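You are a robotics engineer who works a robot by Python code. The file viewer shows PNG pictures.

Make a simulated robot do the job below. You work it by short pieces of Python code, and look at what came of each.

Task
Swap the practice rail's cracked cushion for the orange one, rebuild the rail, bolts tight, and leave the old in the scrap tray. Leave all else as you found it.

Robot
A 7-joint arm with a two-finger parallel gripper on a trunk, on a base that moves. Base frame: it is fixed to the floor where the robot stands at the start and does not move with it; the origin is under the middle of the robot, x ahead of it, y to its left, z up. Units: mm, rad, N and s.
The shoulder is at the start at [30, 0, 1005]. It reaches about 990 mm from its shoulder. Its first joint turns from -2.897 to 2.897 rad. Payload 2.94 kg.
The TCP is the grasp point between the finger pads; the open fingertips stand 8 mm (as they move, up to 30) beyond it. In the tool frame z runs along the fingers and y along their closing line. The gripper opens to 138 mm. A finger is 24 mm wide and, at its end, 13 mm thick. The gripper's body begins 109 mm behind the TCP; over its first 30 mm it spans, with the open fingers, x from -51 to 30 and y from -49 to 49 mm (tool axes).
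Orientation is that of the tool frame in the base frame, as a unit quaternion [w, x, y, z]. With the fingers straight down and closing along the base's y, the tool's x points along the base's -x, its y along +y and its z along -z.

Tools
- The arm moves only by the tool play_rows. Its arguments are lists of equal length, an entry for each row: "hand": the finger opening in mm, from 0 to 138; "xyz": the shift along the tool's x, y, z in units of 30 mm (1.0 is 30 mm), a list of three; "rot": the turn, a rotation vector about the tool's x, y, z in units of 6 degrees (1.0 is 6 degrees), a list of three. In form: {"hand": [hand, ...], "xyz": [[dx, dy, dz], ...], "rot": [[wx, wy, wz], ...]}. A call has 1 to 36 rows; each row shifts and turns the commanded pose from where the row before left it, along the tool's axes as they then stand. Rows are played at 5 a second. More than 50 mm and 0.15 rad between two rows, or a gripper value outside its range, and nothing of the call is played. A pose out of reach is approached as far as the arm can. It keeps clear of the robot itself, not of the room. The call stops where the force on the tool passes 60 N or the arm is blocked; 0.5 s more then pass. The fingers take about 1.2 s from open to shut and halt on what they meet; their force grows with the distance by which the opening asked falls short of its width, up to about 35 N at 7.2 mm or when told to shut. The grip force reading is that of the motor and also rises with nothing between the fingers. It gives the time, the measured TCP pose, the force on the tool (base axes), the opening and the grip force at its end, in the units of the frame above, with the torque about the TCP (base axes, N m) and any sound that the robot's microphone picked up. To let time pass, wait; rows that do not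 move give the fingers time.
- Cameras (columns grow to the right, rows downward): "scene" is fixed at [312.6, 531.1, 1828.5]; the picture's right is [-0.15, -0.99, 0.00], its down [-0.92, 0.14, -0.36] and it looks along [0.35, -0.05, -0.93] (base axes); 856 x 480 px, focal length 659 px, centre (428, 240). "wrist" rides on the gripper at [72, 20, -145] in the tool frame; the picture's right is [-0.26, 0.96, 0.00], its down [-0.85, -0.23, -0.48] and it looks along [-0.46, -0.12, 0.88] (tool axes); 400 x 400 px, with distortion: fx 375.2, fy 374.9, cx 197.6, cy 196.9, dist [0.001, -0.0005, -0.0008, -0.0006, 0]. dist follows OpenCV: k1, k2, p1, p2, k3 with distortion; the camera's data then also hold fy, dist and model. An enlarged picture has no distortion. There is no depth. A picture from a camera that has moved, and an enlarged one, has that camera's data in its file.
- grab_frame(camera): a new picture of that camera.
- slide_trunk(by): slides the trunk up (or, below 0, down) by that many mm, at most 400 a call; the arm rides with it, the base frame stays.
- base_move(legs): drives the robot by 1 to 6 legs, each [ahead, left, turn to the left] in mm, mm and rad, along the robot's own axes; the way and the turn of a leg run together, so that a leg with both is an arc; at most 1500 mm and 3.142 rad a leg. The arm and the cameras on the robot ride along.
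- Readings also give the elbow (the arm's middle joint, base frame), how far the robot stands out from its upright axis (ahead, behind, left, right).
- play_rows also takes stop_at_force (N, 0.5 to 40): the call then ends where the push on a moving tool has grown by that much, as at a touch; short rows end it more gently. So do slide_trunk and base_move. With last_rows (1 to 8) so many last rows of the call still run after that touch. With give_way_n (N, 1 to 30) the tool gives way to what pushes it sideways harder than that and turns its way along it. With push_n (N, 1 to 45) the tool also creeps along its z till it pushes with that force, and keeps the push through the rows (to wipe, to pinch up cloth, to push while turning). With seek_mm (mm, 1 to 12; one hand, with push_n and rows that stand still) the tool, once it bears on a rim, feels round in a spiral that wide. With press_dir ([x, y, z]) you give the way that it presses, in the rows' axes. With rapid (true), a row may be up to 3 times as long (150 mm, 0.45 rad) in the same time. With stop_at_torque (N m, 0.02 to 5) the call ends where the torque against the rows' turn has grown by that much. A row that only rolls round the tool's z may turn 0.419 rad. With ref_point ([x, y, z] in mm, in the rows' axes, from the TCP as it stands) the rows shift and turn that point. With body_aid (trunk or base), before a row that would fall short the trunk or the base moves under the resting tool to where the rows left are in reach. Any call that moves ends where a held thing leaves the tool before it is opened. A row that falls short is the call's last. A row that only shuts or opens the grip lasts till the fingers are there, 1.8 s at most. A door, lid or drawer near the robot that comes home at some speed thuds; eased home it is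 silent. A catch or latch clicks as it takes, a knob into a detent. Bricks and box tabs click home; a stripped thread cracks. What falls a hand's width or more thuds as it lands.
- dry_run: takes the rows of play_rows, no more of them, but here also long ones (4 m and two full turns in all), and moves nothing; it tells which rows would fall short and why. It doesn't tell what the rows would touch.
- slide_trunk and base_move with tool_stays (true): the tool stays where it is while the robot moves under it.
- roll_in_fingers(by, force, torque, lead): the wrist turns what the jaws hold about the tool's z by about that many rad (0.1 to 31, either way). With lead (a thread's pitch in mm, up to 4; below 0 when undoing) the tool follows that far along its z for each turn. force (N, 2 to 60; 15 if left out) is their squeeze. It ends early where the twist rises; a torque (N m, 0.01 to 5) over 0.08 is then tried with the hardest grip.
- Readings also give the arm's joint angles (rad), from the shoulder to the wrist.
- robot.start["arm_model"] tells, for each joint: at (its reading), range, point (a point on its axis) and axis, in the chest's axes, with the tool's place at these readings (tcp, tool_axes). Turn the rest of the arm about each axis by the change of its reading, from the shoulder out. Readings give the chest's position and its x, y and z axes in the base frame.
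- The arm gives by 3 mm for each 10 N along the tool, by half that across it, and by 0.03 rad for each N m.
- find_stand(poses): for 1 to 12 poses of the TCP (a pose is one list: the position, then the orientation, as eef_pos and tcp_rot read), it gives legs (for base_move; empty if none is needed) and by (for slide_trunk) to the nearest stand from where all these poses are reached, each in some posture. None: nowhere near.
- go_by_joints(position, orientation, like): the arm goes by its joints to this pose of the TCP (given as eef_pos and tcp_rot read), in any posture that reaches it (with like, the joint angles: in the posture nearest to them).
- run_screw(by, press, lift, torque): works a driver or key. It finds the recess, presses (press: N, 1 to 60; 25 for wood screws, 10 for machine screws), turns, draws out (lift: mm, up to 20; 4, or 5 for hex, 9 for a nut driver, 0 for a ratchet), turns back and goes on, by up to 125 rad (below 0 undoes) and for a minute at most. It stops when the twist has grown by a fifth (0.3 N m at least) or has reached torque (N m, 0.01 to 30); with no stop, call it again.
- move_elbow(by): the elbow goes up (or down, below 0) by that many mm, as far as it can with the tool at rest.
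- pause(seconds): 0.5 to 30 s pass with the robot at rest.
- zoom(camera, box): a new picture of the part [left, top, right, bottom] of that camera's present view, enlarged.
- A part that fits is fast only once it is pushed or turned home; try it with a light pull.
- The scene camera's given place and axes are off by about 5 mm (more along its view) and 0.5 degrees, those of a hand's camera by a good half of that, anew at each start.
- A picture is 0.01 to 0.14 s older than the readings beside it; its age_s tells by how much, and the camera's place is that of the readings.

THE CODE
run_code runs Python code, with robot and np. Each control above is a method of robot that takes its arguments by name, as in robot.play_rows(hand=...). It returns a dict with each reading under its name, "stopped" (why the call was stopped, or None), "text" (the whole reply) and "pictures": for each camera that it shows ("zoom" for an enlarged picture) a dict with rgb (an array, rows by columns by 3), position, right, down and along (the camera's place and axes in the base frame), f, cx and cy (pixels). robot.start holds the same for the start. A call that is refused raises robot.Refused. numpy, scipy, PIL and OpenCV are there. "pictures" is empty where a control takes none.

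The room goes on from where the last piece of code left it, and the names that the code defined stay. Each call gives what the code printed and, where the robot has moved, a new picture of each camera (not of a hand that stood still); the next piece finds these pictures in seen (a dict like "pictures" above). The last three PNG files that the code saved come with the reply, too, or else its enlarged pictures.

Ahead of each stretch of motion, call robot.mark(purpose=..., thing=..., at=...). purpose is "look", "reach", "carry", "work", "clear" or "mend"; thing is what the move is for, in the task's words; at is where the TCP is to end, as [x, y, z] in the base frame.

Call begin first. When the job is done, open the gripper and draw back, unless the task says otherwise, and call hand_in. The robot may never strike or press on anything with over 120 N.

Request:
begin()

```text
The code runs in /workdir/runs/start0.
time: 0.0
eef_pos: [238.9, 380.8, 1069.4]
tcp_rot: [0.001, 0.0, 1.0, 0.0]
force: [0.1, -0.2, -1.3]
wrist_torque: [0.01, 0.01, 0.02]
width: 137.9
gripper_force: 0.1
joint angles: [-0.618, 0.154, 0.515, 1.576, -0.077, 1.431, 1.14]
elbow: [88.1, 61.8, 1355.7]
trunk travel left (down, up): [-225.0, 229.0]
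robot x, y, heading: [2.0, -3.0, -0.003]
stands out: [289.0, 283.0, 474.0, 283.0]
chest position: [-0.2, 0.2, 1006.2]
chest axes: [[1.0, 0.0, 0.0], [0.0, 1.0, 0.0], [0.0, 0.0, 1.0]]
at 0 s; pictures: scene, wrist
```

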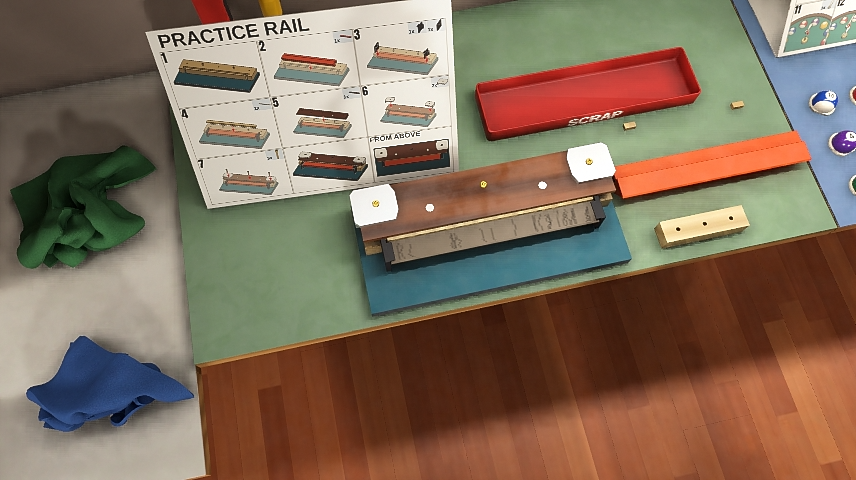

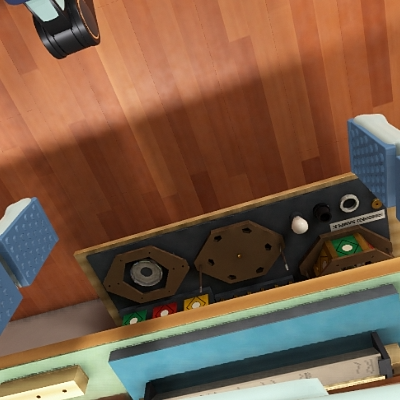

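```python
from PIL import Image
print(robot.start.keys())
print(robot.start['text'] if 'text' in robot.start else '')
print(robot.start['arm_model'])
def save(p,name):
    Image.fromarray(p['rgb']).save(name)
r=robot.zoom(camera='scene',box=[140,0,470,215]); save(r['pictures']['zoom'],'z1.png'); print(r['pictures']['zoom']['rgb'].shape)
r=robot.zoom(camera='scene',box=[340,130,650,325]); save(r['pictures']['zoom'],'z2.png')
r=robot.zoom(camera='scene',box=[560,30,856,270]); save(r['pictures']['zoom'],'z3.png')
print({k:v for k,v in r['pictures']['zoom'].items() if k!='rgb'})
```

```text
dict_keys(['stopped', 'text', 'time', 'eef_pos', 'tcp_rot', 'force', 'wrist_torque', 'width', 'gripper_force', 'joint angles', 'elbow', 'trunk travel left (down, up)', 'robot x, y, heading', 'stands out', 'chest position', 'chest axes', 'pictures', 'arm_model'])
time: 0.0
eef_pos: [238.9, 380.8, 1069.4]
tcp_rot: [0.001, 0.0, 1.0, 0.0]
force: [0.1, -0.2, -1.3]
wrist_torque: [0.01, 0.01, 0.02]
width: 137.9
gripper_force: 0.1
joint angles: [-0.618, 0.154, 0.515, 1.576, -0.077, 1.431, 1.14]
elbow: [88.1, 61.8, 1355.7]
trunk travel left (down, up): [-225.0, 229.0]
robot x, y, heading: [2.0, -3.0, -0.003]
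stands out: [289.0, 283.0, 474.0, 283.0]
chest position: [-0.2, 0.2, 1006.2]
chest axes: [[1.0, 0.0, 0.0], [0.0, 1.0, 0.0], [0.0, 0.0, 1.0]]
{'at': [-0.61854, 0.15394, 0.51522, 1.57603, -0.07645, 1.43169, 1.13953], 'range': [[-2.86234, 2.86234], [-1.46608, 2.05949], [-2.56563, 2.56563], [0.03491, 2.56563], [-2.86234, 2.86234], [-2.00713, 2.00713], [-3.00197, 3.00197]], 'point': [[30.0, 0.0, -140.0], [30.0, 0.0, 0.0], [43.5, 9.6, 106.7], [89.2, 62.8, 351.2], [139.9, 166.8, 369.4], [238.5, 380.9, 336.4], [238.5, 380.9, 266.4]], 'axis': [[0.0, 0.0, -1.0], [-0.5799, 0.8147, 0.0], [0.125, 0.089, 0.9882], [-0.9013, 0.4265, 0.0756], [0.4141, 0.8996, -0.1387], [-0.9084, 0.4182, 0.0], [0.0, 0.0001, -1.0]], 'slides': [False, False, False, False, False, False, False], 'tcp': [238.5, 380.9, 64.4], 'tool_axes': [[-1.0, 0.0001, 0.0], [0.0001, 1.0, 0.0001], [0.0, 0.0001, -1.0]]}
(480, 856, 3)
{'position': array([ 312.6,  531.1, 1828.5]), 'right': array([-0.1521, -0.9884,  0.    ]), 'down': array([-0.9234,  0.1421, -0.3565]), 'along': array([ 0.3523, -0.0542, -0.9343]), 'f': 1318.8, 'cx': 0.0, 'cy': 420.0, 'age_s': 0.035}
at 0 s; pictures: z1.png, z2.png, z3.png
```

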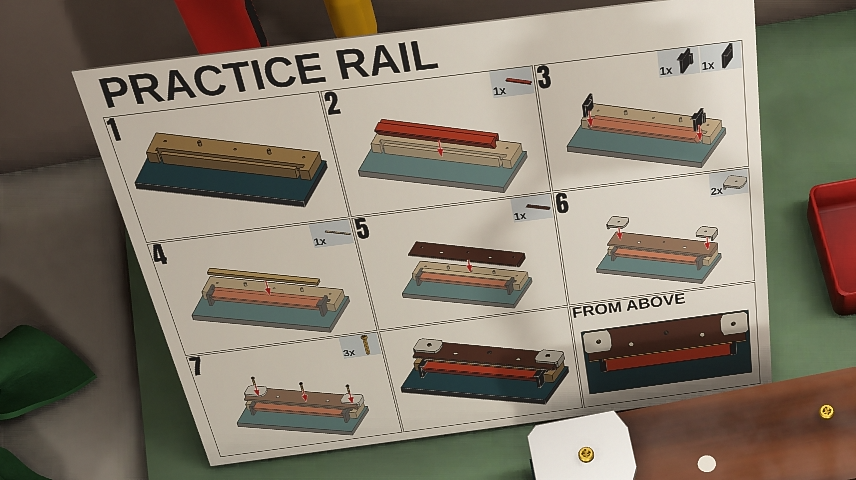

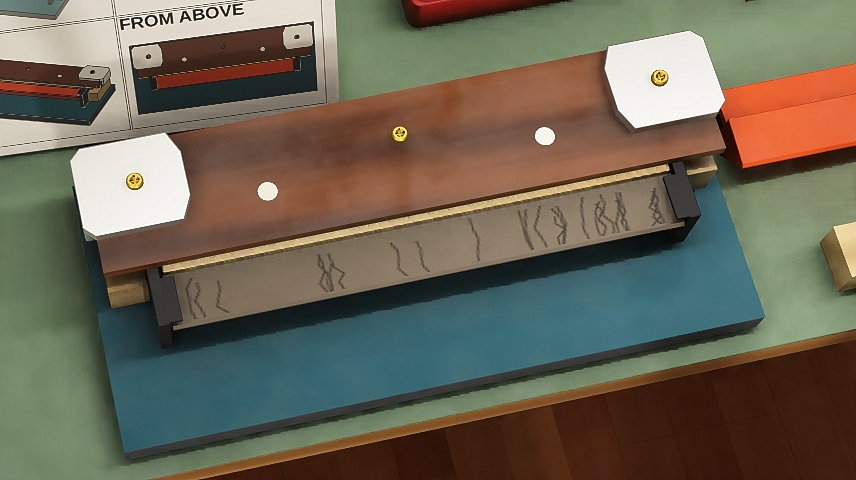

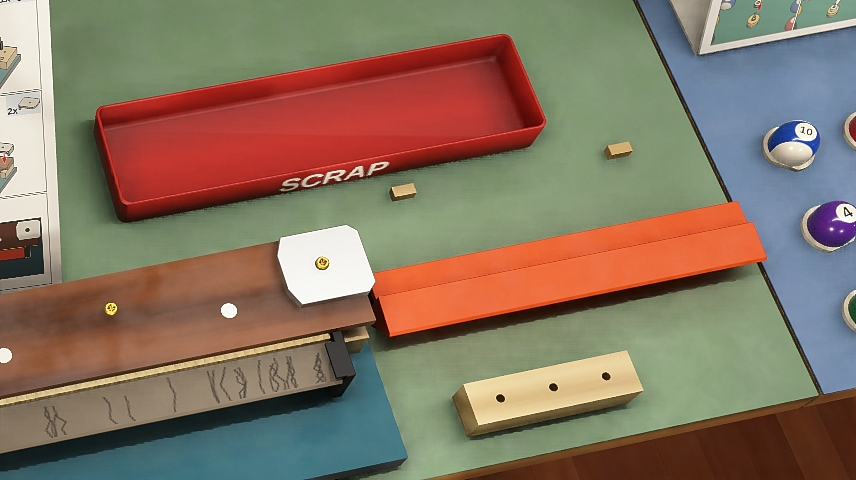

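```python
def zs(box,name,cam='scene'):
    r=robot.zoom(camera=cam,box=box); p=r['pictures']['zoom']; save(p,name); return p
zs([160,35,360,115],'z1.png')
zs([340,10,460,90],'z2.png')
zs([190,80,370,160],'z3.png')
```

```text
at 0 s; pictures: z1.png, z2.png, z3.png
```

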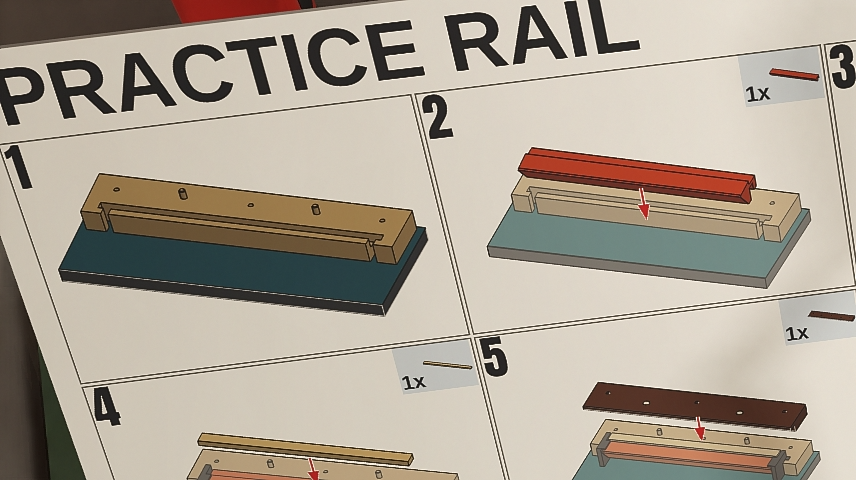

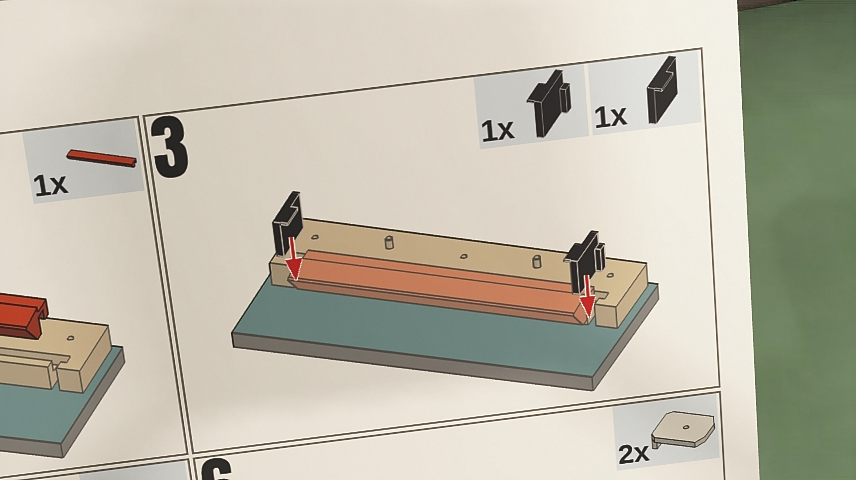

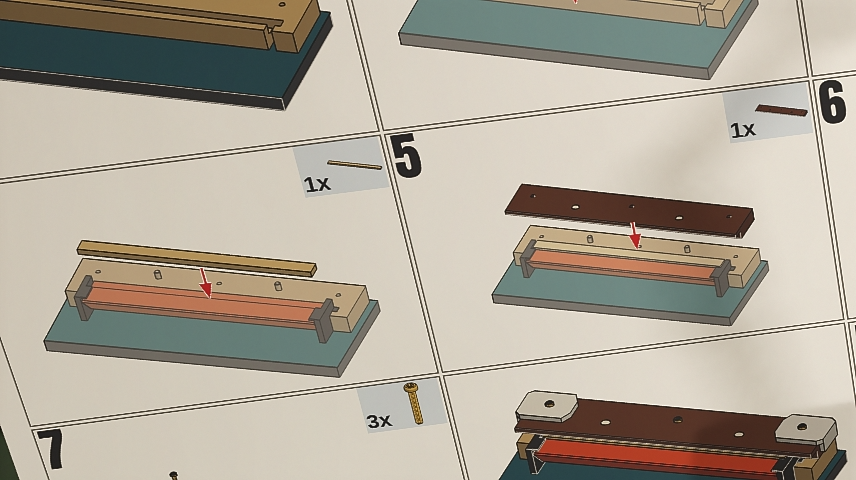

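```python
zs([350,70,470,140],'z1.png')
zs([280,130,460,200],'z2.png')
zs([200,145,300,205],'z3.png')
```

```text
at 0 s; pictures: z1.png, z2.png, z3.png
```

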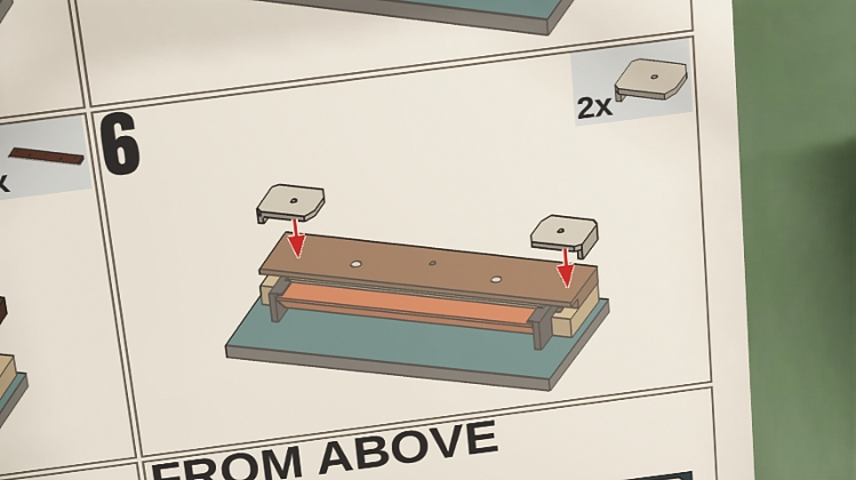

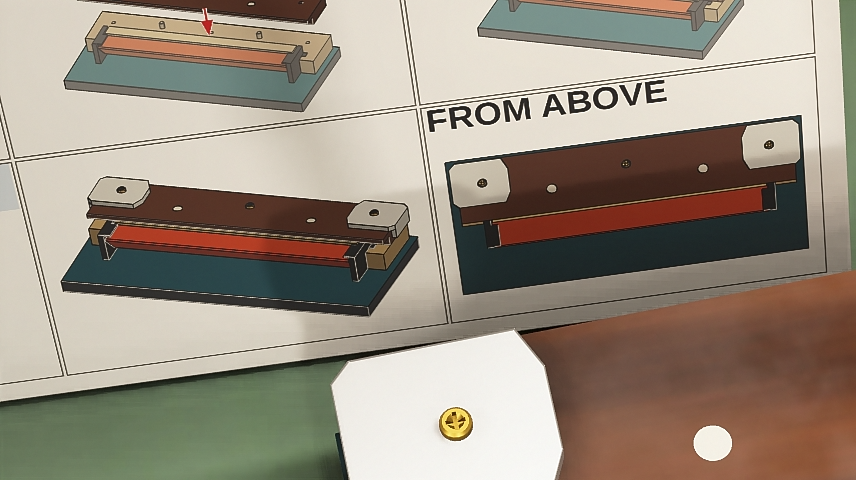

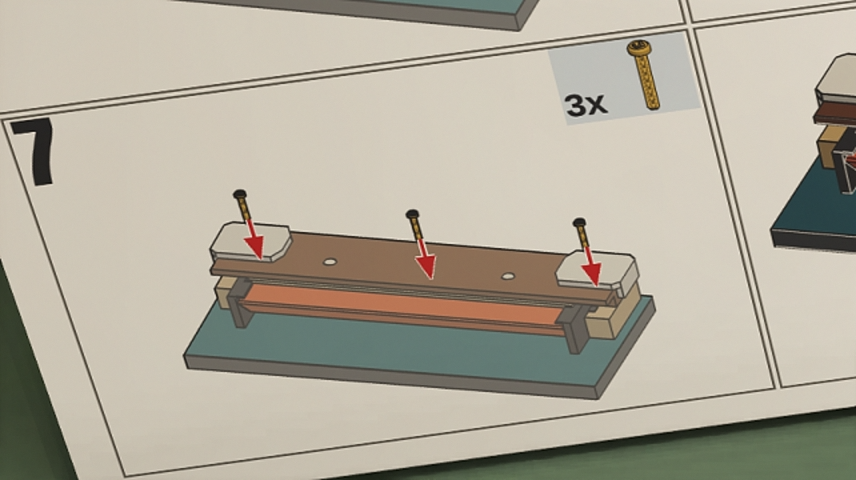

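```python
zs([170,0,310,78],'z1.png')
zs([700,0,856,130],'z2.png')
zs([60,160,400,400],'z3.png','wrist')
```

```text
at 0 s; pictures: z1.png, z2.png, z3.png
```

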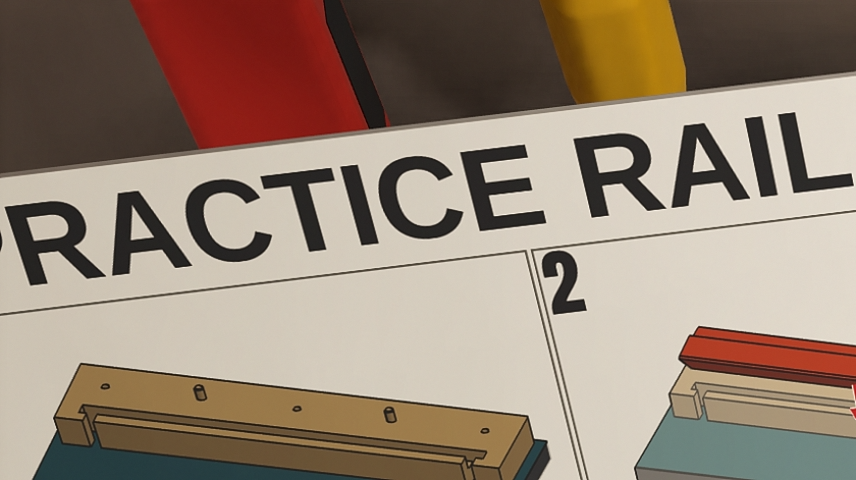

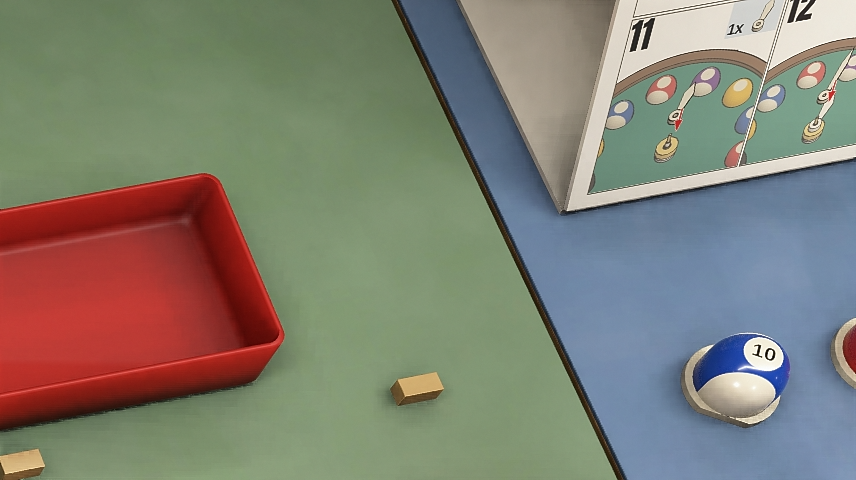

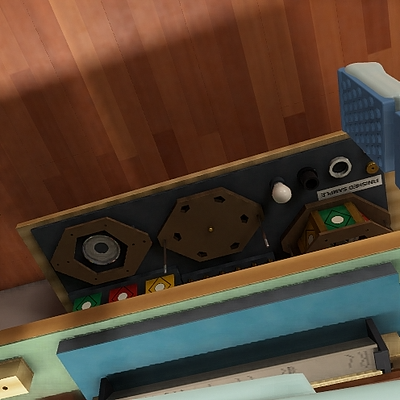

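```python
import cv2
from scipy.spatial.transform import Rotation as Rot
def ray(p,u,v):
    if 'dist' in p and p.get('dist') is not None:
        K=np.array([[p['f'],0,p['cx']],[0,p.get('fy',p['f']),p['cy']],[0,0,1]])
        x,y=cv2.undistortPoints(np.array([[[u,v]]],float),K,np.array(p['dist'],float))[0,0]
    else:
        x=(u-p['cx'])/p['f']; y=(v-p['cy'])/p['f']
    d=np.array(p['along'])+x*np.array(p['right'])+y*np.array(p['down'])
    return np.array(p['position'],float),d/np.linalg.norm(d)
def onz(p,u,v,z):
    o,d=ray(p,u,v); return o+d*(z-o[2])/d[2]
def tri(*obs):
    A=np.zeros((3,3));b=np.zeros(3);rs=[]
    for p,u,v in obs:
        o,d=ray(p,u,v);M=np.eye(3)-np.outer(d,d);A+=M;b+=M@o;rs.append((o,M))
    X=np.linalg.solve(A,b)
    return X,[round(float(np.linalg.norm(M@(X-o))),2) for o,M in rs]
def proj(p,X):
    d=np.array(X,float)-p['position']; z=d@p['along']
    return np.array([p['cx']+p['f']*(d@p['right'])/z,p['cy']+p.get('fy',p['f'])*(d@p['down'])/z])
np.set_printoptions(precision=2,suppress=True,linewidth=150)
S0=robot.start['pictures']['scene'];W0=robot.start['pictures']['wrist']
print({k:v for k,v in W0.items() if k!='rgb'})
print({k:v for k,v in S0.items() if k!='rgb'})
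pw=zs([0,280,200,400],'z1.png','wrist')
pw2=zs([280,280,400,400],'z2.png','wrist')
ps=zs([560,180,780,290],'z3.png')
for q in (pw,pw2,ps): print({k:v for k,v in q.items() if k!='rgb'},q['rgb'].shape)
```

```text
{'position': array([ 166.8,  401.1, 1214.3]), 'right': array([ 0.26,  0.97, -0.  ]), 'down': array([ 0.85, -0.23,  0.48]), 'along': array([ 0.46, -0.13, -0.88]), 'f': 375.2, 'cx': 197.6, 'cy': 196.9, 'fy': 374.9, 'dist': array([ 0., -0., -0., -0.,  0.]), 'model': 'radial', 'age_s': 0.04}
{'position': array([ 312.6,  531.1, 1828.5]), 'right': array([-0.15, -0.99,  0.  ]), 'down': array([-0.92,  0.14, -0.36]), 'along': array([ 0.35, -0.05, -0.93]), 'f': 659.4, 'cx': 428.0, 'cy': 240.0, 'age_s': 0.035}
{'position': array([ 166.8,  401.1, 1214.3]), 'right': array([ 0.26,  0.97, -0.  ]), 'down': array([ 0.85, -0.23,  0.48]), 'along': array([ 0.46, -0.13, -0.88]), 'f': 750.8, 'cx': 395.0, 'cy': -9.0, 'age_s': 0.04} (400, 400, 3)
{'position': array([ 166.8,  401.1, 1214.3]), 'right': array([ 0.26,  0.97, -0.  ]), 'down': array([ 0.85, -0.23,  0.48]), 'along': array([ 0.46, -0.13, -0.88]), 'f': 1245.8, 'cx': -273.7, 'cy': -276.5, 'age_s': 0.04} (400, 400, 3)
{'position': array([ 312.6,  531.1, 1828.5]), 'right': array([-0.15, -0.99,  0.  ]), 'down': array([-0.92,  0.14, -0.36]), 'along': array([ 0.35, -0.05, -0.93]), 'f': 2565.6, 'cx': -513.6, 'cy': 259.5, 'age_s': 0.035} (480, 856, 3)
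at 0 s; pictures: z1.png, z2.png, z3.png
```

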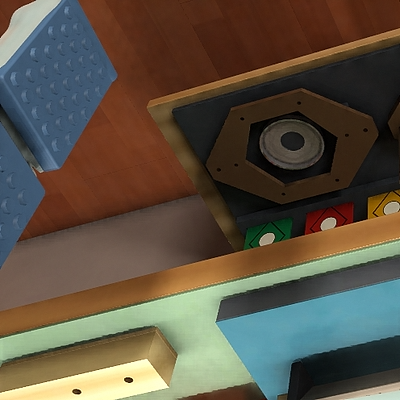

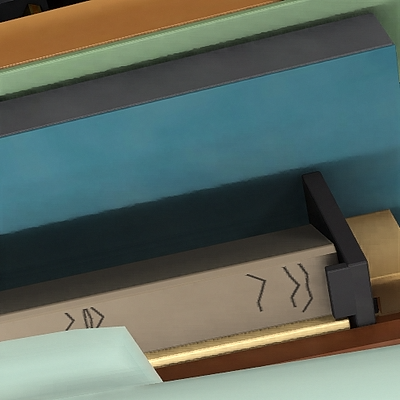

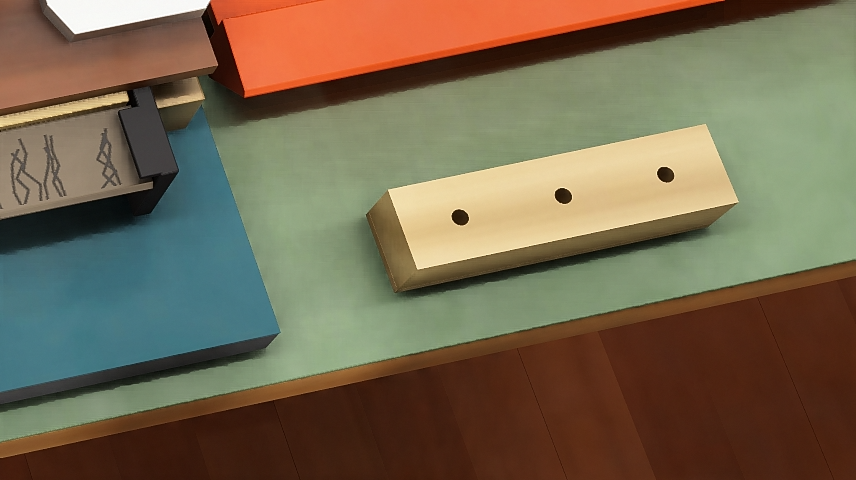

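```python
print('plate FR top',tri((ps,280,333),(pw,216,322)))
print('plate FR bottom',tri((ps,265,348),(pw,220,301)))
print('hole1',tri((ps,460,217),(pw,128,380)))
print('hole2',tri((ps,563,195),(pw,77,391.5)))
print('block top FL',tri((ps,416,269),(pw,148,358)))
print('block bot FL',tri((ps,396,292),(pw,158,326)))
pz=zs([340,130,650,325],'z1.png')
print('plate FL top',tri((pz,124,453),(pw2,393,44)))
print('plate FL bot',tri((pz,129,461),(pw2,375,13)))
```

```text
plate FR top (array([603.99, 149.9 , 835.36]), [6.97, 6.97])
plate FR bottom (array([603.9 , 149.89, 816.49]), [7.78, 7.78])
hole1 (array([638.17,  66.49, 845.33]), [7.6, 7.6])
hole2 (array([640.75,  21.94, 845.67]), [7.47, 7.47])
block top FL (array([619.43,  90.65, 843.89]), [7.15, 7.15])
block bot FL (array([619.83,  89.68, 815.4 ]), [6.77, 6.77])
plate FL top (array([583.77, 574.99, 826.19]), [4.36, 4.36])
plate FL bot (array([581.95, 574.14, 810.01]), [3.35, 3.35])
at 0 s; pictures: z1.png
```

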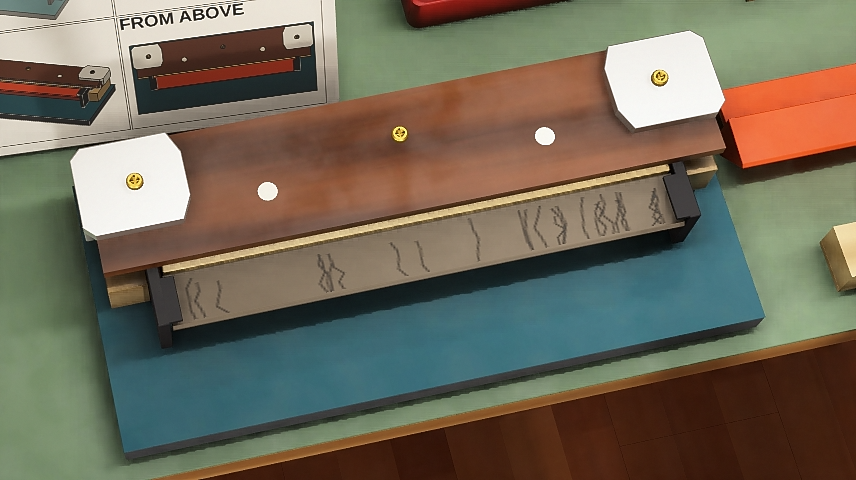

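```python
T=812
for n,(u,v,z) in dict(tFL=(196,365,T),tFR=(836,226,T),tBR=(735,0,T),tBL=(160,75,T),tback=(455,12,T),
  boltL=(375.5,203.5,T+70),boltM=(484,184,T+62),boltR=(589,161.5,T+70),
  sheetBL=(208,208,T),sheetBR=(459,174,T),sheetTL=(146,31,T+200),
  trayFL=(487,132,T+35),trayFR=(702,91,T+35),trayBL=(476,83,T+35),trayBR=(683,47,T+35),
  blk1=(629,125,T+8),blk2=(737,104,T+8),
  oFL=(623,197,T+25),oFR=(811,160,T+25),oBL=(614,167,T+25),oBR=(797,131,T+25),
  red=(212,15,T+170),yel=(271,8,T+170)).items():
    print(n,onz(S0,u,v,z))
print(robot.start['pictures'].keys())
```

```text
tFL [546.74 856.27 812.  ]
tFR [ 617.3  -202.47  812.  ]
tBR [1092.87 -184.13  812.  ]
tBL [1088.64  906.33  812.  ]
tback [1146.52  350.86  812.  ]
boltL [742.63 548.31 882.  ]
boltM [753.73 372.5  874.  ]
boltR [763.74 199.51 882.  ]
sheetBL [809.05 828.92 812.  ]
sheetBR [807.58 401.14 812.  ]
sheetTL [1018.47  852.67 1012.  ]
trayFL [861.59 345.19 847.  ]
trayFR [884.84 -40.29 847.  ]
trayBL [960.93 346.24 847.  ]
trayBR [979.29 -34.2  847.  ]
blk1 [852.6   91.37 820.  ]
blk2 [ 864.99 -109.4   820.  ]
oFL [712.59 143.93 837.  ]
oFR [ 730.97 -187.21  837.  ]
oBL [768.69 144.69 837.  ]
oBR [ 788.12 -183.38  837.  ]
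red [1059.67  761.39  982.  ]
yel [1059.19  668.34  982.  ]
dict_keys(['scene', 'wrist'])
at 0 s; pictures: none, as the robot has not moved
```

```python
print(onz(S0,206,476,812))
qd=[0,0,1,0]
print(robot.find_stand(poses=[[1030,740,1040]+qd])['text'])
print(robot.find_stand(poses=[[1030,740,1040]+qd,[1030,740,1250]+qd])['text'])
print(robot.find_stand(poses=[[743,548,1080]+qd,[764,200,1080]+qd,[640,-20,1050]+qd,[920,155,850]+qd,[750,-20,830]+qd,[860,-10,830]+qd])['text'])
```

```text
[382.5  846.44 812.  ]
legs: [[375.0, 600.0, 0.0]]
by: 200.0
legs: None
by: None
legs: [[375.0, 225.0, 0.0]]
by: 0.0
at 0 s; pictures: scene, wrist
```

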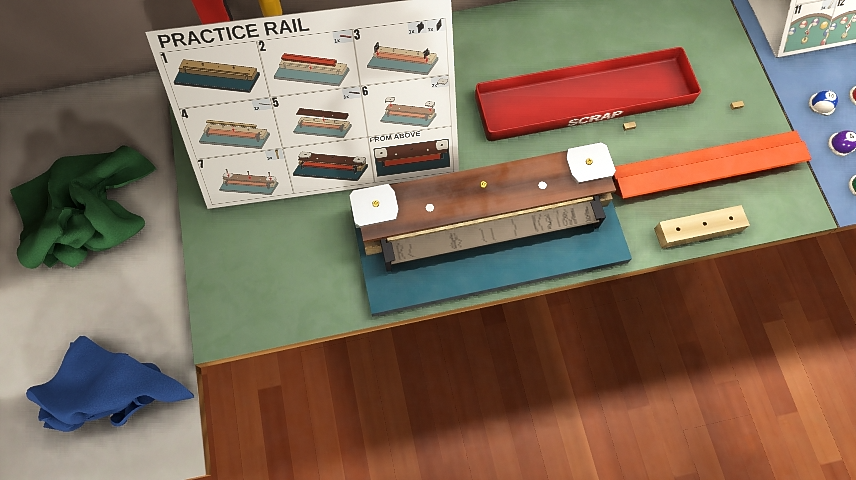

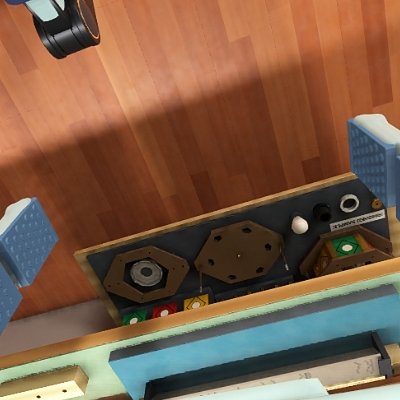

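```python
ST={'r':robot.start}
def q2R(q): return Rot.from_quat([q[1],q[2],q[3],q[0]])
def R2q(R):
    x,y,z,w=R.as_quat(); return [float(w),float(x),float(y),float(z)]
def upd(r,show=True):
    ST['r']=r
    if show:
        R=q2R(r['tcp_rot']).as_matrix()
        print('t',r['time'],'pos',np.array(r['eef_pos']),'z',np.round(R[:,2],3).tolist(),'y',np.round(R[:,1],3).tolist(),'F',np.array(r['force']),'Tq',np.array(r['wrist_torque']),'w',r['width'],'gf',r['gripper_force'],'stop',r['stopped'])
        ex=[l for l in r['text'].split('\n') if l.split(':')[0] not in ('time','eef_pos','tcp_rot','force','wrist_torque','width','gripper_force','joint angles','elbow','trunk travel left (down, up)','robot x, y, heading','stands out','chest position','chest axes')]
        if ex: print('   ',' | '.join(ex))
    return r
def cur():
    r=ST['r']; return np.array(r['eef_pos'],float),q2R(r['tcp_rot'])
def info():
    r=ST['r']
    for k in ('joint angles','elbow','trunk travel left (down, up)','robot x, y, heading','stands out','chest position'): print(k,r[k])
def Rdown(yaw_deg=0,tilt=None):
    # fingers down; yaw about base z; tool y = base y at yaw 0
    R=Rot.from_euler('z',yaw_deg,degrees=True)*q2R([0,0,1,0])
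    if tilt is not None: R=Rot.from_rotvec(np.radians(tilt))*R
    return R
robot.mark(purpose='reach',thing='driver for the bolts',at=[469,831,1269])
upd(robot.slide_trunk(by=200))
upd(robot.base_move(legs=[[230,450,0]])); info()
```

```text
t 3.0 pos [ 238.3  379.7 1268.5] z [0.002, 0.0, -1.0] y [0.0, 1.0, 0.0] F [ 0.1 -0.4  0.3] Tq [-0.03 -0.01  0.01] w 137.9 gf 0.1 stop None
t 7.5 pos [ 482.   816.7 1270.5] z [0.0, 0.0, -1.0] y [0.012, 1.0, 0.0] F [0.1 0.2 0.1] Tq [0.02 0.01 0.  ] w 137.9 gf 0.0 stop None
joint angles [-0.621, 0.154, 0.511, 1.576, -0.075, 1.431, 1.138]
elbow [327.6, 498.3, 1556.0]
trunk travel left (down, up) [-425.0, 29.0]
robot x, y, heading [243.6, 438.4, -0.013]
stands out [289.0, 283.0, 474.0, 283.0]
chest position [240.6, 438.8, 1204.7]
at 8 s; pictures: scene, wrist
```

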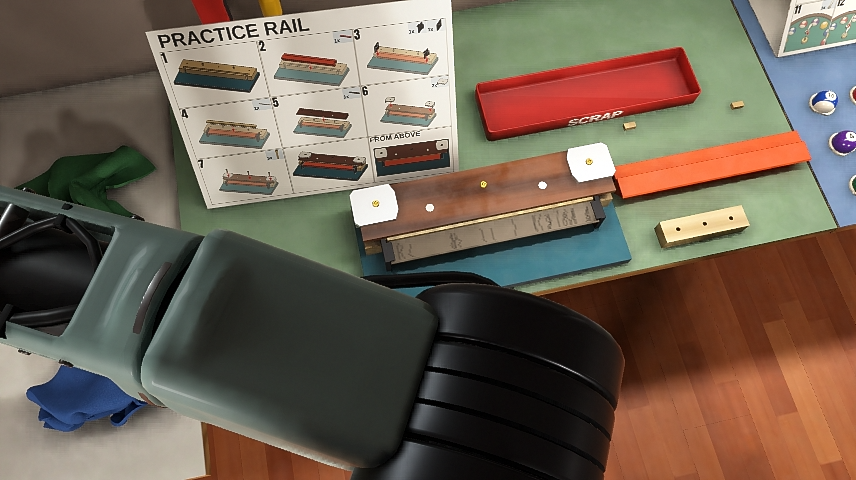

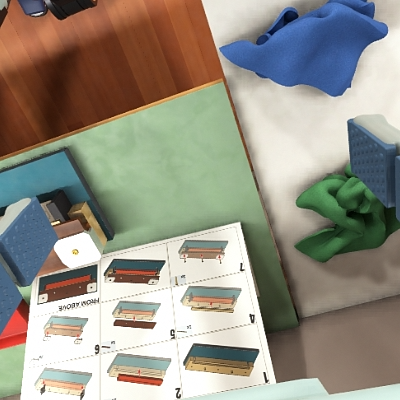

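```python
from scipy.spatial.transform import Slerp
def plan(wps,hand=None,v=40.,w=0.13,start=None,ease=True,blend=0,nmin=1):
    """wps: list of (pos,Rot[,hand]); v: mm per row; w: rad per row"""
    p0,R0=start if start is not None else cur()
    h0=ST.get('hand',138.) if hand is None else hand
    P=[p0];Rs=[R0];H=[h0]
    for wp in wps:
        P.append(np.array(wp[0],float));Rs.append(wp[1] if wp[1] is not None else Rs[-1]);H.append(wp[2] if len(wp)>2 else H[-1])
    L=[max(np.linalg.norm(P[i+1]-P[i])/v,(Rs[i].inv()*Rs[i+1]).magnitude()/w,1e-3) for i in range(len(P)-1)]
    S=np.concatenate([[0],np.cumsum(L)]);tot=S[-1]
    if ease and tot>1.0:
        n=max(int(np.ceil(tot+1.5)),nmin); wt=np.ones(n)
        if n>=4: wt[0]=wt[-1]=0.4; wt[1]=wt[-2]=0.85
        elif n==3: wt[0]=wt[-1]=0.6
        s=np.cumsum(wt)/wt.sum()*tot
    else:
        n=max(int(np.ceil(tot-1e-6)),nmin); s=np.arange(1,n+1)/n*tot
    s=np.clip(s,0,tot)
    sl=Slerp(S,Rot.concatenate(Rs))
    Pa=np.array(P)
    pts=np.stack([np.interp(s,S,Pa[:,k]) for k in range(3)],1)
    hs=np.interp(s,S,H); rr=sl(s)
    return rows_from(p0,R0,pts,[rr[i] for i in range(n)],hs)
def rows_from(p0,R0,pts,rr,hs):
    xyz=[];rot=[];p,R=p0,R0
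    for q,Q in zip(pts,rr):
        xyz.append((R.inv().apply(q-p)/30).tolist());rot.append(((R.inv()*Q).as_rotvec()/np.radians(6)).tolist());p,R=q,Q
    return dict(hand=[float(np.clip(h,0,138)) for h in hs],xyz=xyz,rot=rot)
def play(rows,show=True,**kw):
    n=len(rows['hand'])
    for i in range(0,n,36):
        sub={k:v[i:i+36] for k,v in rows.items()}
        r=robot.play_rows(**sub,**kw); ST['hand']=sub['hand'][-1]; upd(r,show)
        if r['stopped']: break
    return r
def go(*wps,v=40.,w=0.13,hand=None,ease=True,nmin=1,still=0,show=True,**kw):
    rows=plan(wps,hand=hand,v=v,w=w,ease=ease,nmin=nmin)
    for i in range(still):
        rows['hand'].append(rows['hand'][-1]);rows['xyz'].append([0,0,0]);rows['rot'].append([0,0,0])
    return play(rows,show=show,**kw)
def dry(*wps,**kw):
    rows=plan(wps,**kw); print(len(rows['hand']),robot.dry_run(**rows)['text'])
dry(([800,760,1290],Rdown(0)))
```

```text
10 every row is in reach
at 8 s; pictures: scene, wrist
```

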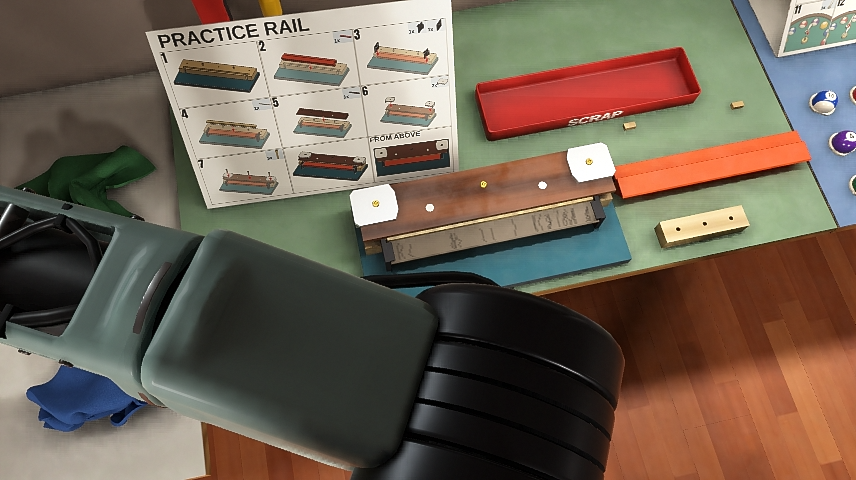

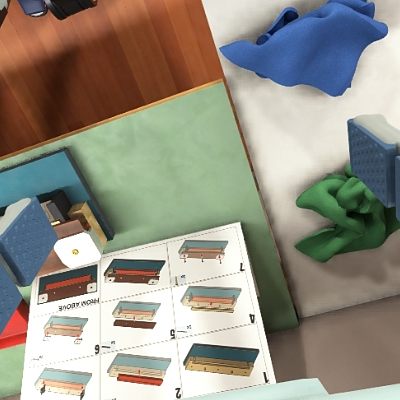

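```python
W1=seen['wrist']
robot.mark(purpose='reach',thing='driver for the bolts',at=[800,760,1290])
go(([800,760,1290],Rdown(0))); info()
```

```text
t 10.0 pos [ 799.4  759.6 1286.5] z [0.004, 0.002, -1.0] y [0.002, 1.0, 0.002] F [0.6 0.2 0.4] Tq [0.02 0.01 0.  ] w 137.9 gf 0.2 stop None
    joints allow a turn about the tool's z of: [2.443, -3.665]
joint angles [-0.506, 0.915, 0.316, 0.291, -0.269, 1.946, 0.593]
elbow [532.7, 591.1, 1397.8]
trunk travel left (down, up) [-425.0, 29.0]
robot x, y, heading [243.7, 438.6, -0.013]
stands out [606.0, 283.0, 421.0, 283.0]
chest position [240.8, 439.1, 1204.7]
at 10 s; pictures: scene, wrist
```

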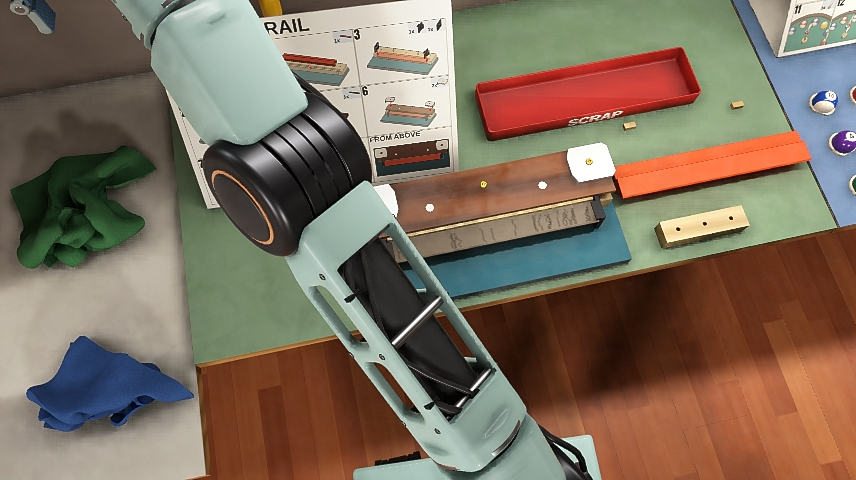

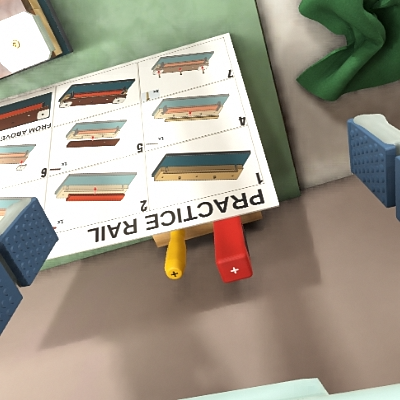

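```python
W2=seen['wrist']
pt=zs([140,190,280,310],'z1.png','wrist')
pt2=zs([195,205,275,290],'z2.png','wrist')
print({k:v for k,v in pt.items() if k!='rgb'})
```

```text
{'position': array([ 726.8,  780.1, 1430.9]), 'right': array([0.26, 0.96, 0.  ]), 'down': array([ 0.85, -0.23,  0.48]), 'along': array([ 0.46, -0.12, -0.88]), 'f': 1071.5, 'cx': 164.3, 'cy': 48.0, 'age_s': 0.051}
at 10 s; pictures: z1.png, z2.png
```

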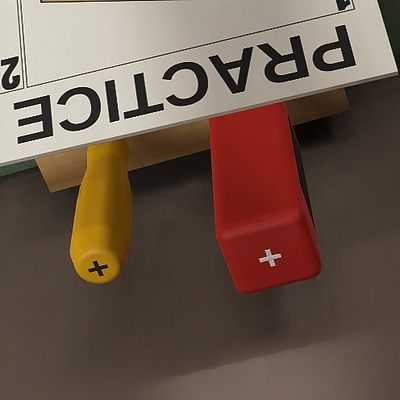

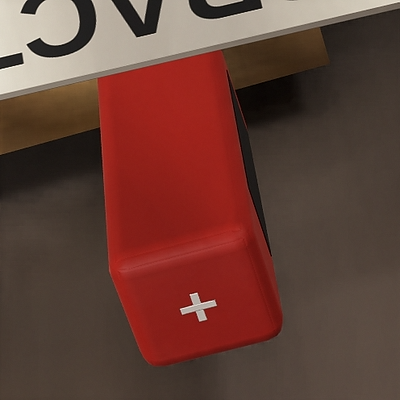

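```python
for z in (1000,1050,1100,1150,1200):
    print(z,'red top',onz(pt2,198,307,z),'yel top',onz(pt,98,267,z), 'corner', onz(pt2,118,268,z),onz(pt2,250,232,z),onz(pt2,284,335,z),onz(pt2,147,367,z))
for z in (900,950,1000,1050,1100): print(z,onz(S0,211,12,z),onz(S0,271,8,z))
print('sheet TL',tri((W2,279,205),(S0,146,31)),'sheet BL',tri((W2,230,32),(S0,208,208),(W1,241,221)))
print('sheet BL w',tri((W2,230,32),(W1,241,221)))
print('boltL w',tri((W2,16,44),(W1,75.5,252)))
print('table back',onz(W2,300,195,812),onz(W2,45,267,812), onz(W1,299,324,812))
print('table front',onz(W1,223,79,812),onz(W1,0,158,812))
```

```text
1000 red top [1084.13  739.01 1000.  ] yel top [1066.43  652.45 1000.  ] corner [1062.7   718.66 1000.  ] [1060.05  760.57 1000.  ] [1102.26  762.61 1000.  ] [1103.51  718.06 1000.  ]
1050 red top [1042.66  743.78 1050.  ] yel top [1027.02  667.26 1050.  ] corner [1023.73  725.79 1050.  ] [1021.38  762.84 1050.  ] [1058.69  764.64 1050.  ] [1059.79  725.26 1050.  ]
1100 red top [1001.2   748.54 1100.  ] yel top [ 987.61  682.08 1100.  ] corner [ 984.75  732.92 1100.  ] [ 982.71  765.1  1100.  ] [1015.13  766.67 1100.  ] [1016.08  732.46 1100.  ]
1150 red top [ 959.74  753.31 1150.  ] yel top [ 948.2   696.89 1150.  ] corner [ 945.77  740.05 1150.  ] [ 944.04  767.37 1150.  ] [ 971.56  768.7  1150.  ] [ 972.37  739.66 1150.  ]
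1200 red top [ 918.28  758.08 1200.  ] yel top [ 908.79  711.7  1200.  ] corner [ 906.79  747.18 1200.  ] [ 905.37  769.63 1200.  ] [ 927.99  770.73 1200.  ] [ 928.66  746.86 1200.  ]
900 [1138.76  785.18  900.  ] [1131.51  681.63  900.  ]
950 [1094.27  771.5   950.  ] [1087.41  673.53  950.  ]
1000 [1049.78  757.82 1000.  ] [1043.31  665.42 1000.  ]
1050 [1005.29  744.13 1050.  ] [ 999.21  657.31 1050.  ]
1100 [ 960.8   730.45 1100.  ] [ 955.11  649.21 1100.  ]
sheet TL (array([ 913.43,  806.61, 1131.12]), [1.97, 1.97]) sheet BL (array([786.4 , 815.59, 840.36]), [2.03, 8.81, 8.15])
sheet BL w (array([788.07, 813.94, 823.2 ]), [0.6, 0.6])
boltL w (array([720.18, 536.17, 903.25]), [0.66, 0.66])
table back [1097.33  878.55  812.  ] [1126.29  342.04  812.  ] [1096.45  877.67  812.  ]
table front [532.5  843.64 812.  ] [555.78 441.41 812.  ]
at 10 s; pictures: none, as the robot has not moved
```

```python
pb=zs([320,330,660,480],'z1.png')
Image.fromarray(W0['rgb'][0:100,0:140]).resize((840,600),Image.LANCZOS).save('z2.png')
Image.fromarray(W1['rgb'][0:100,0:140]).resize((840,600),Image.LANCZOS).save('z3.png')
for z in (0,100,200,300,600,800,1000):
    print(z,onz(S0,354,470,z),onz(S0,592,436,z),onz(S0,376,460,z),onz(S0,418,453,z),'| W0',onz(W0,75,55,z),onz(W0,45,22,z))
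```

```text
0 [394.27 714.68   0.  ] [382.91  77.98   0.  ] [410.19 654.63   0.  ] [410.74 542.76   0.  ] | W0 [228.25  -4.34   0.  ] [120.85 -51.58   0.  ]
100 [389.8  704.64 100.  ] [379.06 102.76 100.  ] [404.85 647.87 100.  ] [405.38 542.12 100.  ] | W0 [223.19  29.05 100.  ] [124.64 -14.3  100.  ]
200 [385.34 694.6  200.  ] [375.22 127.54 200.  ] [399.52 641.12 200.  ] [400.01 541.48 200.  ] | W0 [218.13  62.44 200.  ] [128.42  22.98 200.  ]
300 [380.87 684.56 300.  ] [371.37 152.32 300.  ] [394.18 634.36 300.  ] [394.64 540.84 300.  ] | W0 [213.07  95.83 300.  ] [132.21  60.26 300.  ]
600 [367.47 654.44 600.  ] [359.84 226.67 600.  ] [378.17 614.09 600.  ] [378.54 538.93 600.  ] | W0 [197.89 196.   600.  ] [143.56 172.09 600.  ]
800 [358.54 634.36 800.  ] [352.15 276.23 800.  ] [367.49 600.58 800.  ] [367.8  537.66 800.  ] | W0 [187.76 262.77 800.  ] [151.12 246.65 800.  ]
1000 [ 349.61  614.28 1000.  ] [ 344.46  325.79 1000.  ] [ 356.82  587.07 1000.  ] [ 357.07  536.38 1000.  ] | W0 [ 177.64  329.55 1000.  ] [ 158.69  321.21 1000.  ]
at 10 s; pictures: z1.png, z2.png, z3.png
```

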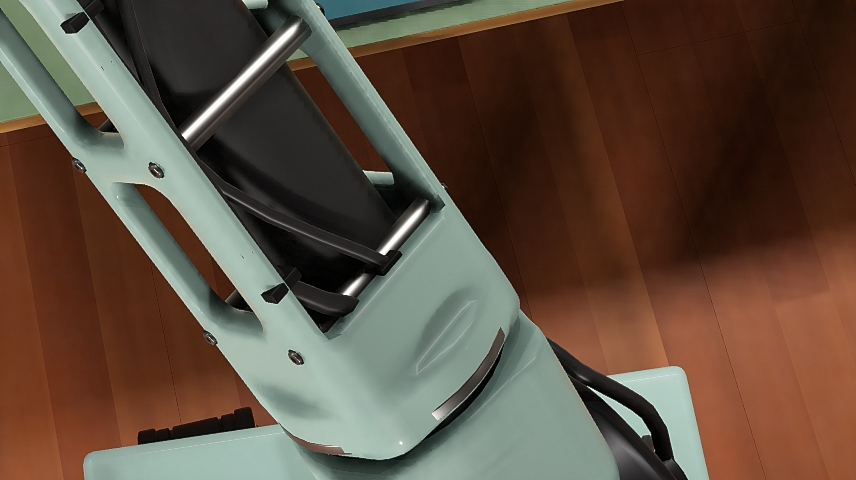

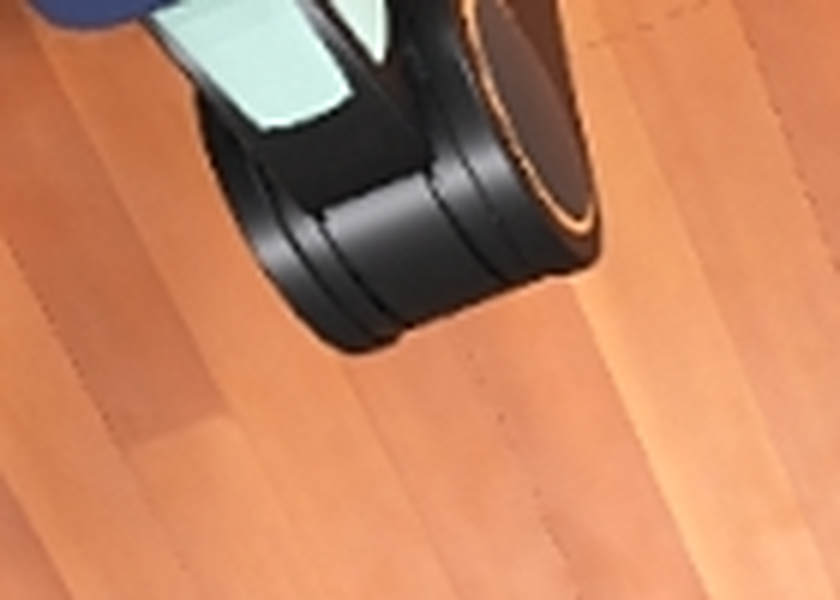

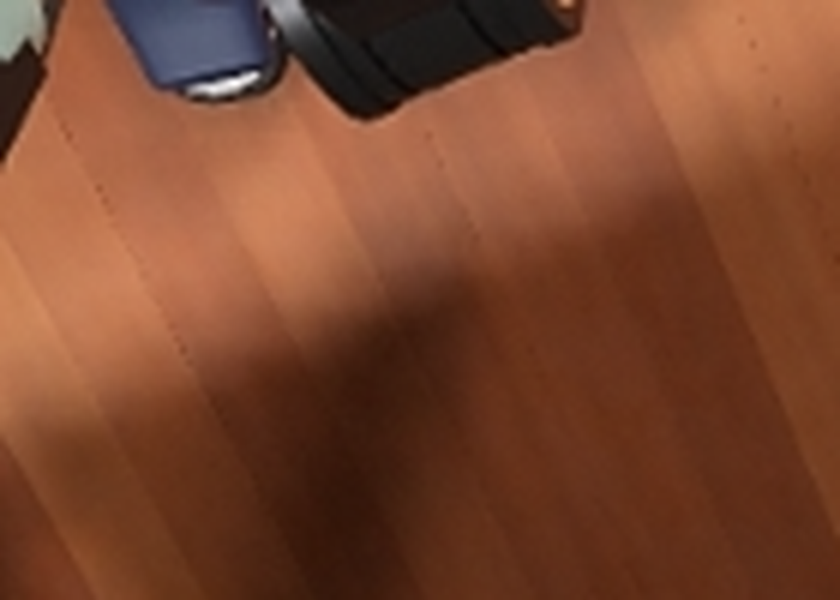

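```python
def base_to(x,y,h=None,**kw):
    bx,by,bh=ST['r']['robot x, y, heading']
    d=np.array([x-bx,y-by]);c,s=np.cos(bh),np.sin(bh)
    return upd(robot.base_move(legs=[[float(c*d[0]+s*d[1]),float(-s*d[0]+c*d[1]),0. if h is None else float(h-bh)]],**kw))
robot.mark(purpose='reach',thing='driver for the bolts',at=[905,870,1287])
base_to(348,548); info()
```

```text
t 16.8 pos [ 879.1  844.7 1287.9] z [0.006, -0.0, -1.0] y [0.002, 1.0, 0.0] F [ 0.9 -0.7 -0.2] Tq [-0.02  0.    0.01] w 137.9 gf 0.0 stop stopped in leg 1: the robot was blocked (the scanner: something stands in an arm's way); the commanded pose is now the measured one
    stops so far: 1 | stopped in leg 1: the robot was blocked (the scanner: something stands in an arm's way); the commanded pose is now the measured one
joint angles [-0.508, 0.913, 0.314, 0.293, -0.269, 1.944, 0.595]
elbow [613.5, 676.1, 1399.7]
trunk travel left (down, up) [-425.0, 29.0]
robot x, y, heading [317.7, 522.3, -0.018]
stands out [606.0, 283.0, 421.0, 283.0]
chest position [320.2, 521.9, 1203.8]
at 17 s; pictures: scene, wrist
```

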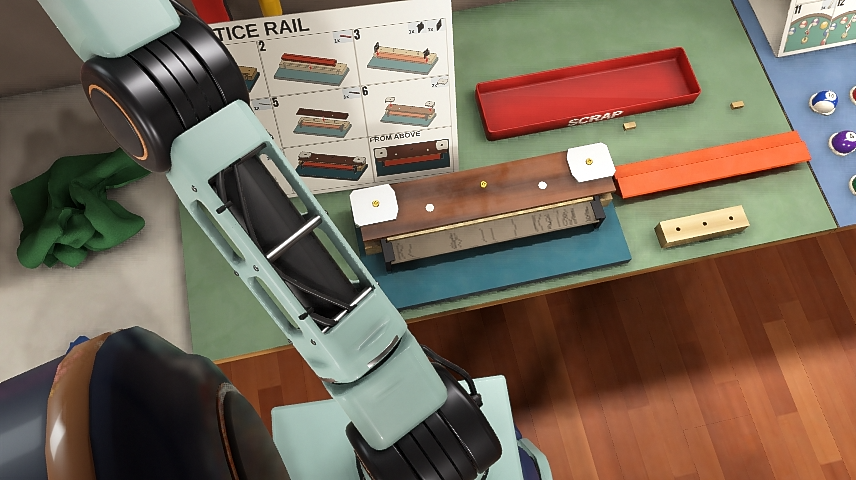

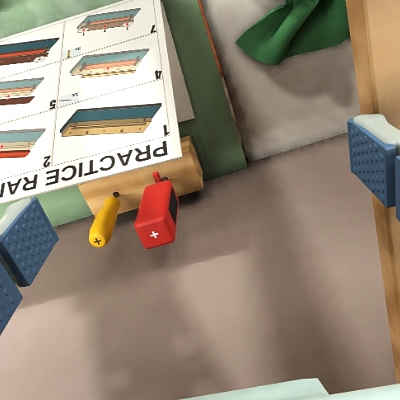

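```python
W3=seen['wrist']
p3=zs([70,130,210,270],'z1.png','wrist')
p3b=zs([120,165,200,255],'z2.png','wrist')
print(p3['position'])
```

```text
[ 805.7  863.4 1430.7]
at 17 s; pictures: z1.png, z2.png
```

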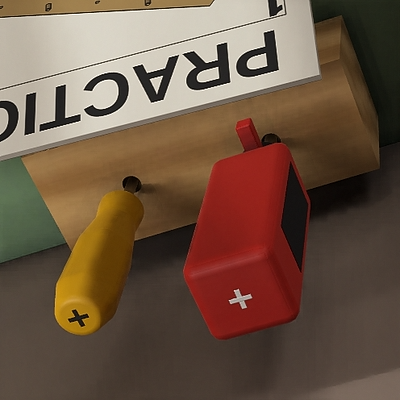

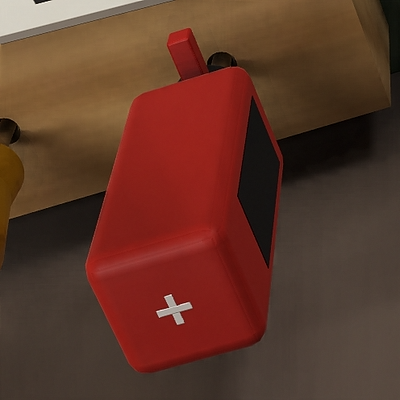

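```python
print('red top',tri((pt2,198,307),(p3b,174.5,309.5)))
print('yel top',tri((pt,98,267),(p3,78,318)))
print('sheet TL',tri((pt,398,73),(p3,319,77)))
print('holder BL',tri((pt,350,112),(p3,379,168)), tri((pt,50,192),(p3,70,250)))
print('corners',tri((pt2,118,268),(p3b,92,268)),tri((pt2,250,232),(p3b,218,234)),tri((pt2,280,335),(p3b,262,340)),tri((pt2,147,364),(p3b,137,370)))
for z in (840,860,880,900,920,940,960): print(z,'hole red',onz(p3b,221,64,z),'hole yel',onz(p3,131,184,z),'bar end',onz(p3b,178,37,z),'bar root',onz(p3b,194,76,z),'body bot', onz(p3b,138,97,z),onz(p3b,240,68,z))
```

```text
red top (array([1042.98,  743.67, 1049.79]), [0.13, 0.13])
yel top (array([1051.56,  657.87, 1019.58]), [0.53, 0.53])
sheet TL (array([ 937.52,  811.51, 1090.84]), [0.29, 0.29])
holder BL (array([1073.92,  798.45,  899.27]), [0.48, 0.48]) (array([1072.18,  616.69,  912.64]), [1.16, 1.16])
corners (array([1025.55,  725.47, 1047.63]), [0.03, 0.03]) (array([1023.65,  762.42, 1047.75]), [0.52, 0.52]) (array([1060.47,  763.4 , 1047.78]), [0.13, 0.13]) (array([1063.75,  724.75, 1044.07]), [0.13, 0.13])
840 hole red [1067.96  732.18  840.  ] hole yel [1073.35  638.97  840.  ] bar end [1052.37  719.55  840.  ] bar root [1070.17  720.28  840.  ] body bot [1073.17  695.88  840.  ] [1071.61  738.88  840.  ]
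860 hole red [1059.08  736.63  860.  ] hole yel [1064.29  646.57  860.  ] bar end [1044.02  724.42  860.  ] bar root [1061.22  725.13  860.  ] body bot [1064.11  701.56  860.  ] [1062.61  743.09  860.  ]
880 hole red [1050.2   741.07  880.  ] hole yel [1055.23  654.17  880.  ] bar end [1035.67  729.29  880.  ] bar root [1052.27  729.98  880.  ] body bot [1055.05  707.23  880.  ] [1053.6   747.31  880.  ]
900 hole red [1041.32  745.51  900.  ] hole yel [1046.16  661.77  900.  ] bar end [1027.31  734.16  900.  ] bar root [1043.31  734.82  900.  ] body bot [1046.   712.9  900. ] [1044.6   751.52  900.  ]
920 hole red [1032.44  749.95  920.  ] hole yel [1037.1   669.37  920.  ] bar end [1018.96  739.03  920.  ] bar root [1034.36  739.67  920.  ] body bot [1036.94  718.57  920.  ] [1035.6   755.74  920.  ]
940 hole red [1023.57  754.4   940.  ] hole yel [1028.04  676.97  940.  ] bar end [1010.61  743.9   940.  ] bar root [1025.4   744.51  940.  ] body bot [1027.89  724.24  940.  ] [1026.59  759.96  940.  ]
960 hole red [1014.69  758.84  960.  ] hole yel [1018.98  684.56  960.  ] bar end [1002.26  748.77  960.  ] bar root [1016.45  749.36  960.  ] body bot [1018.83  729.91  960.  ] [1017.59  764.17  960.  ]
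at 17 s; pictures: none, as the robot has not moved
```

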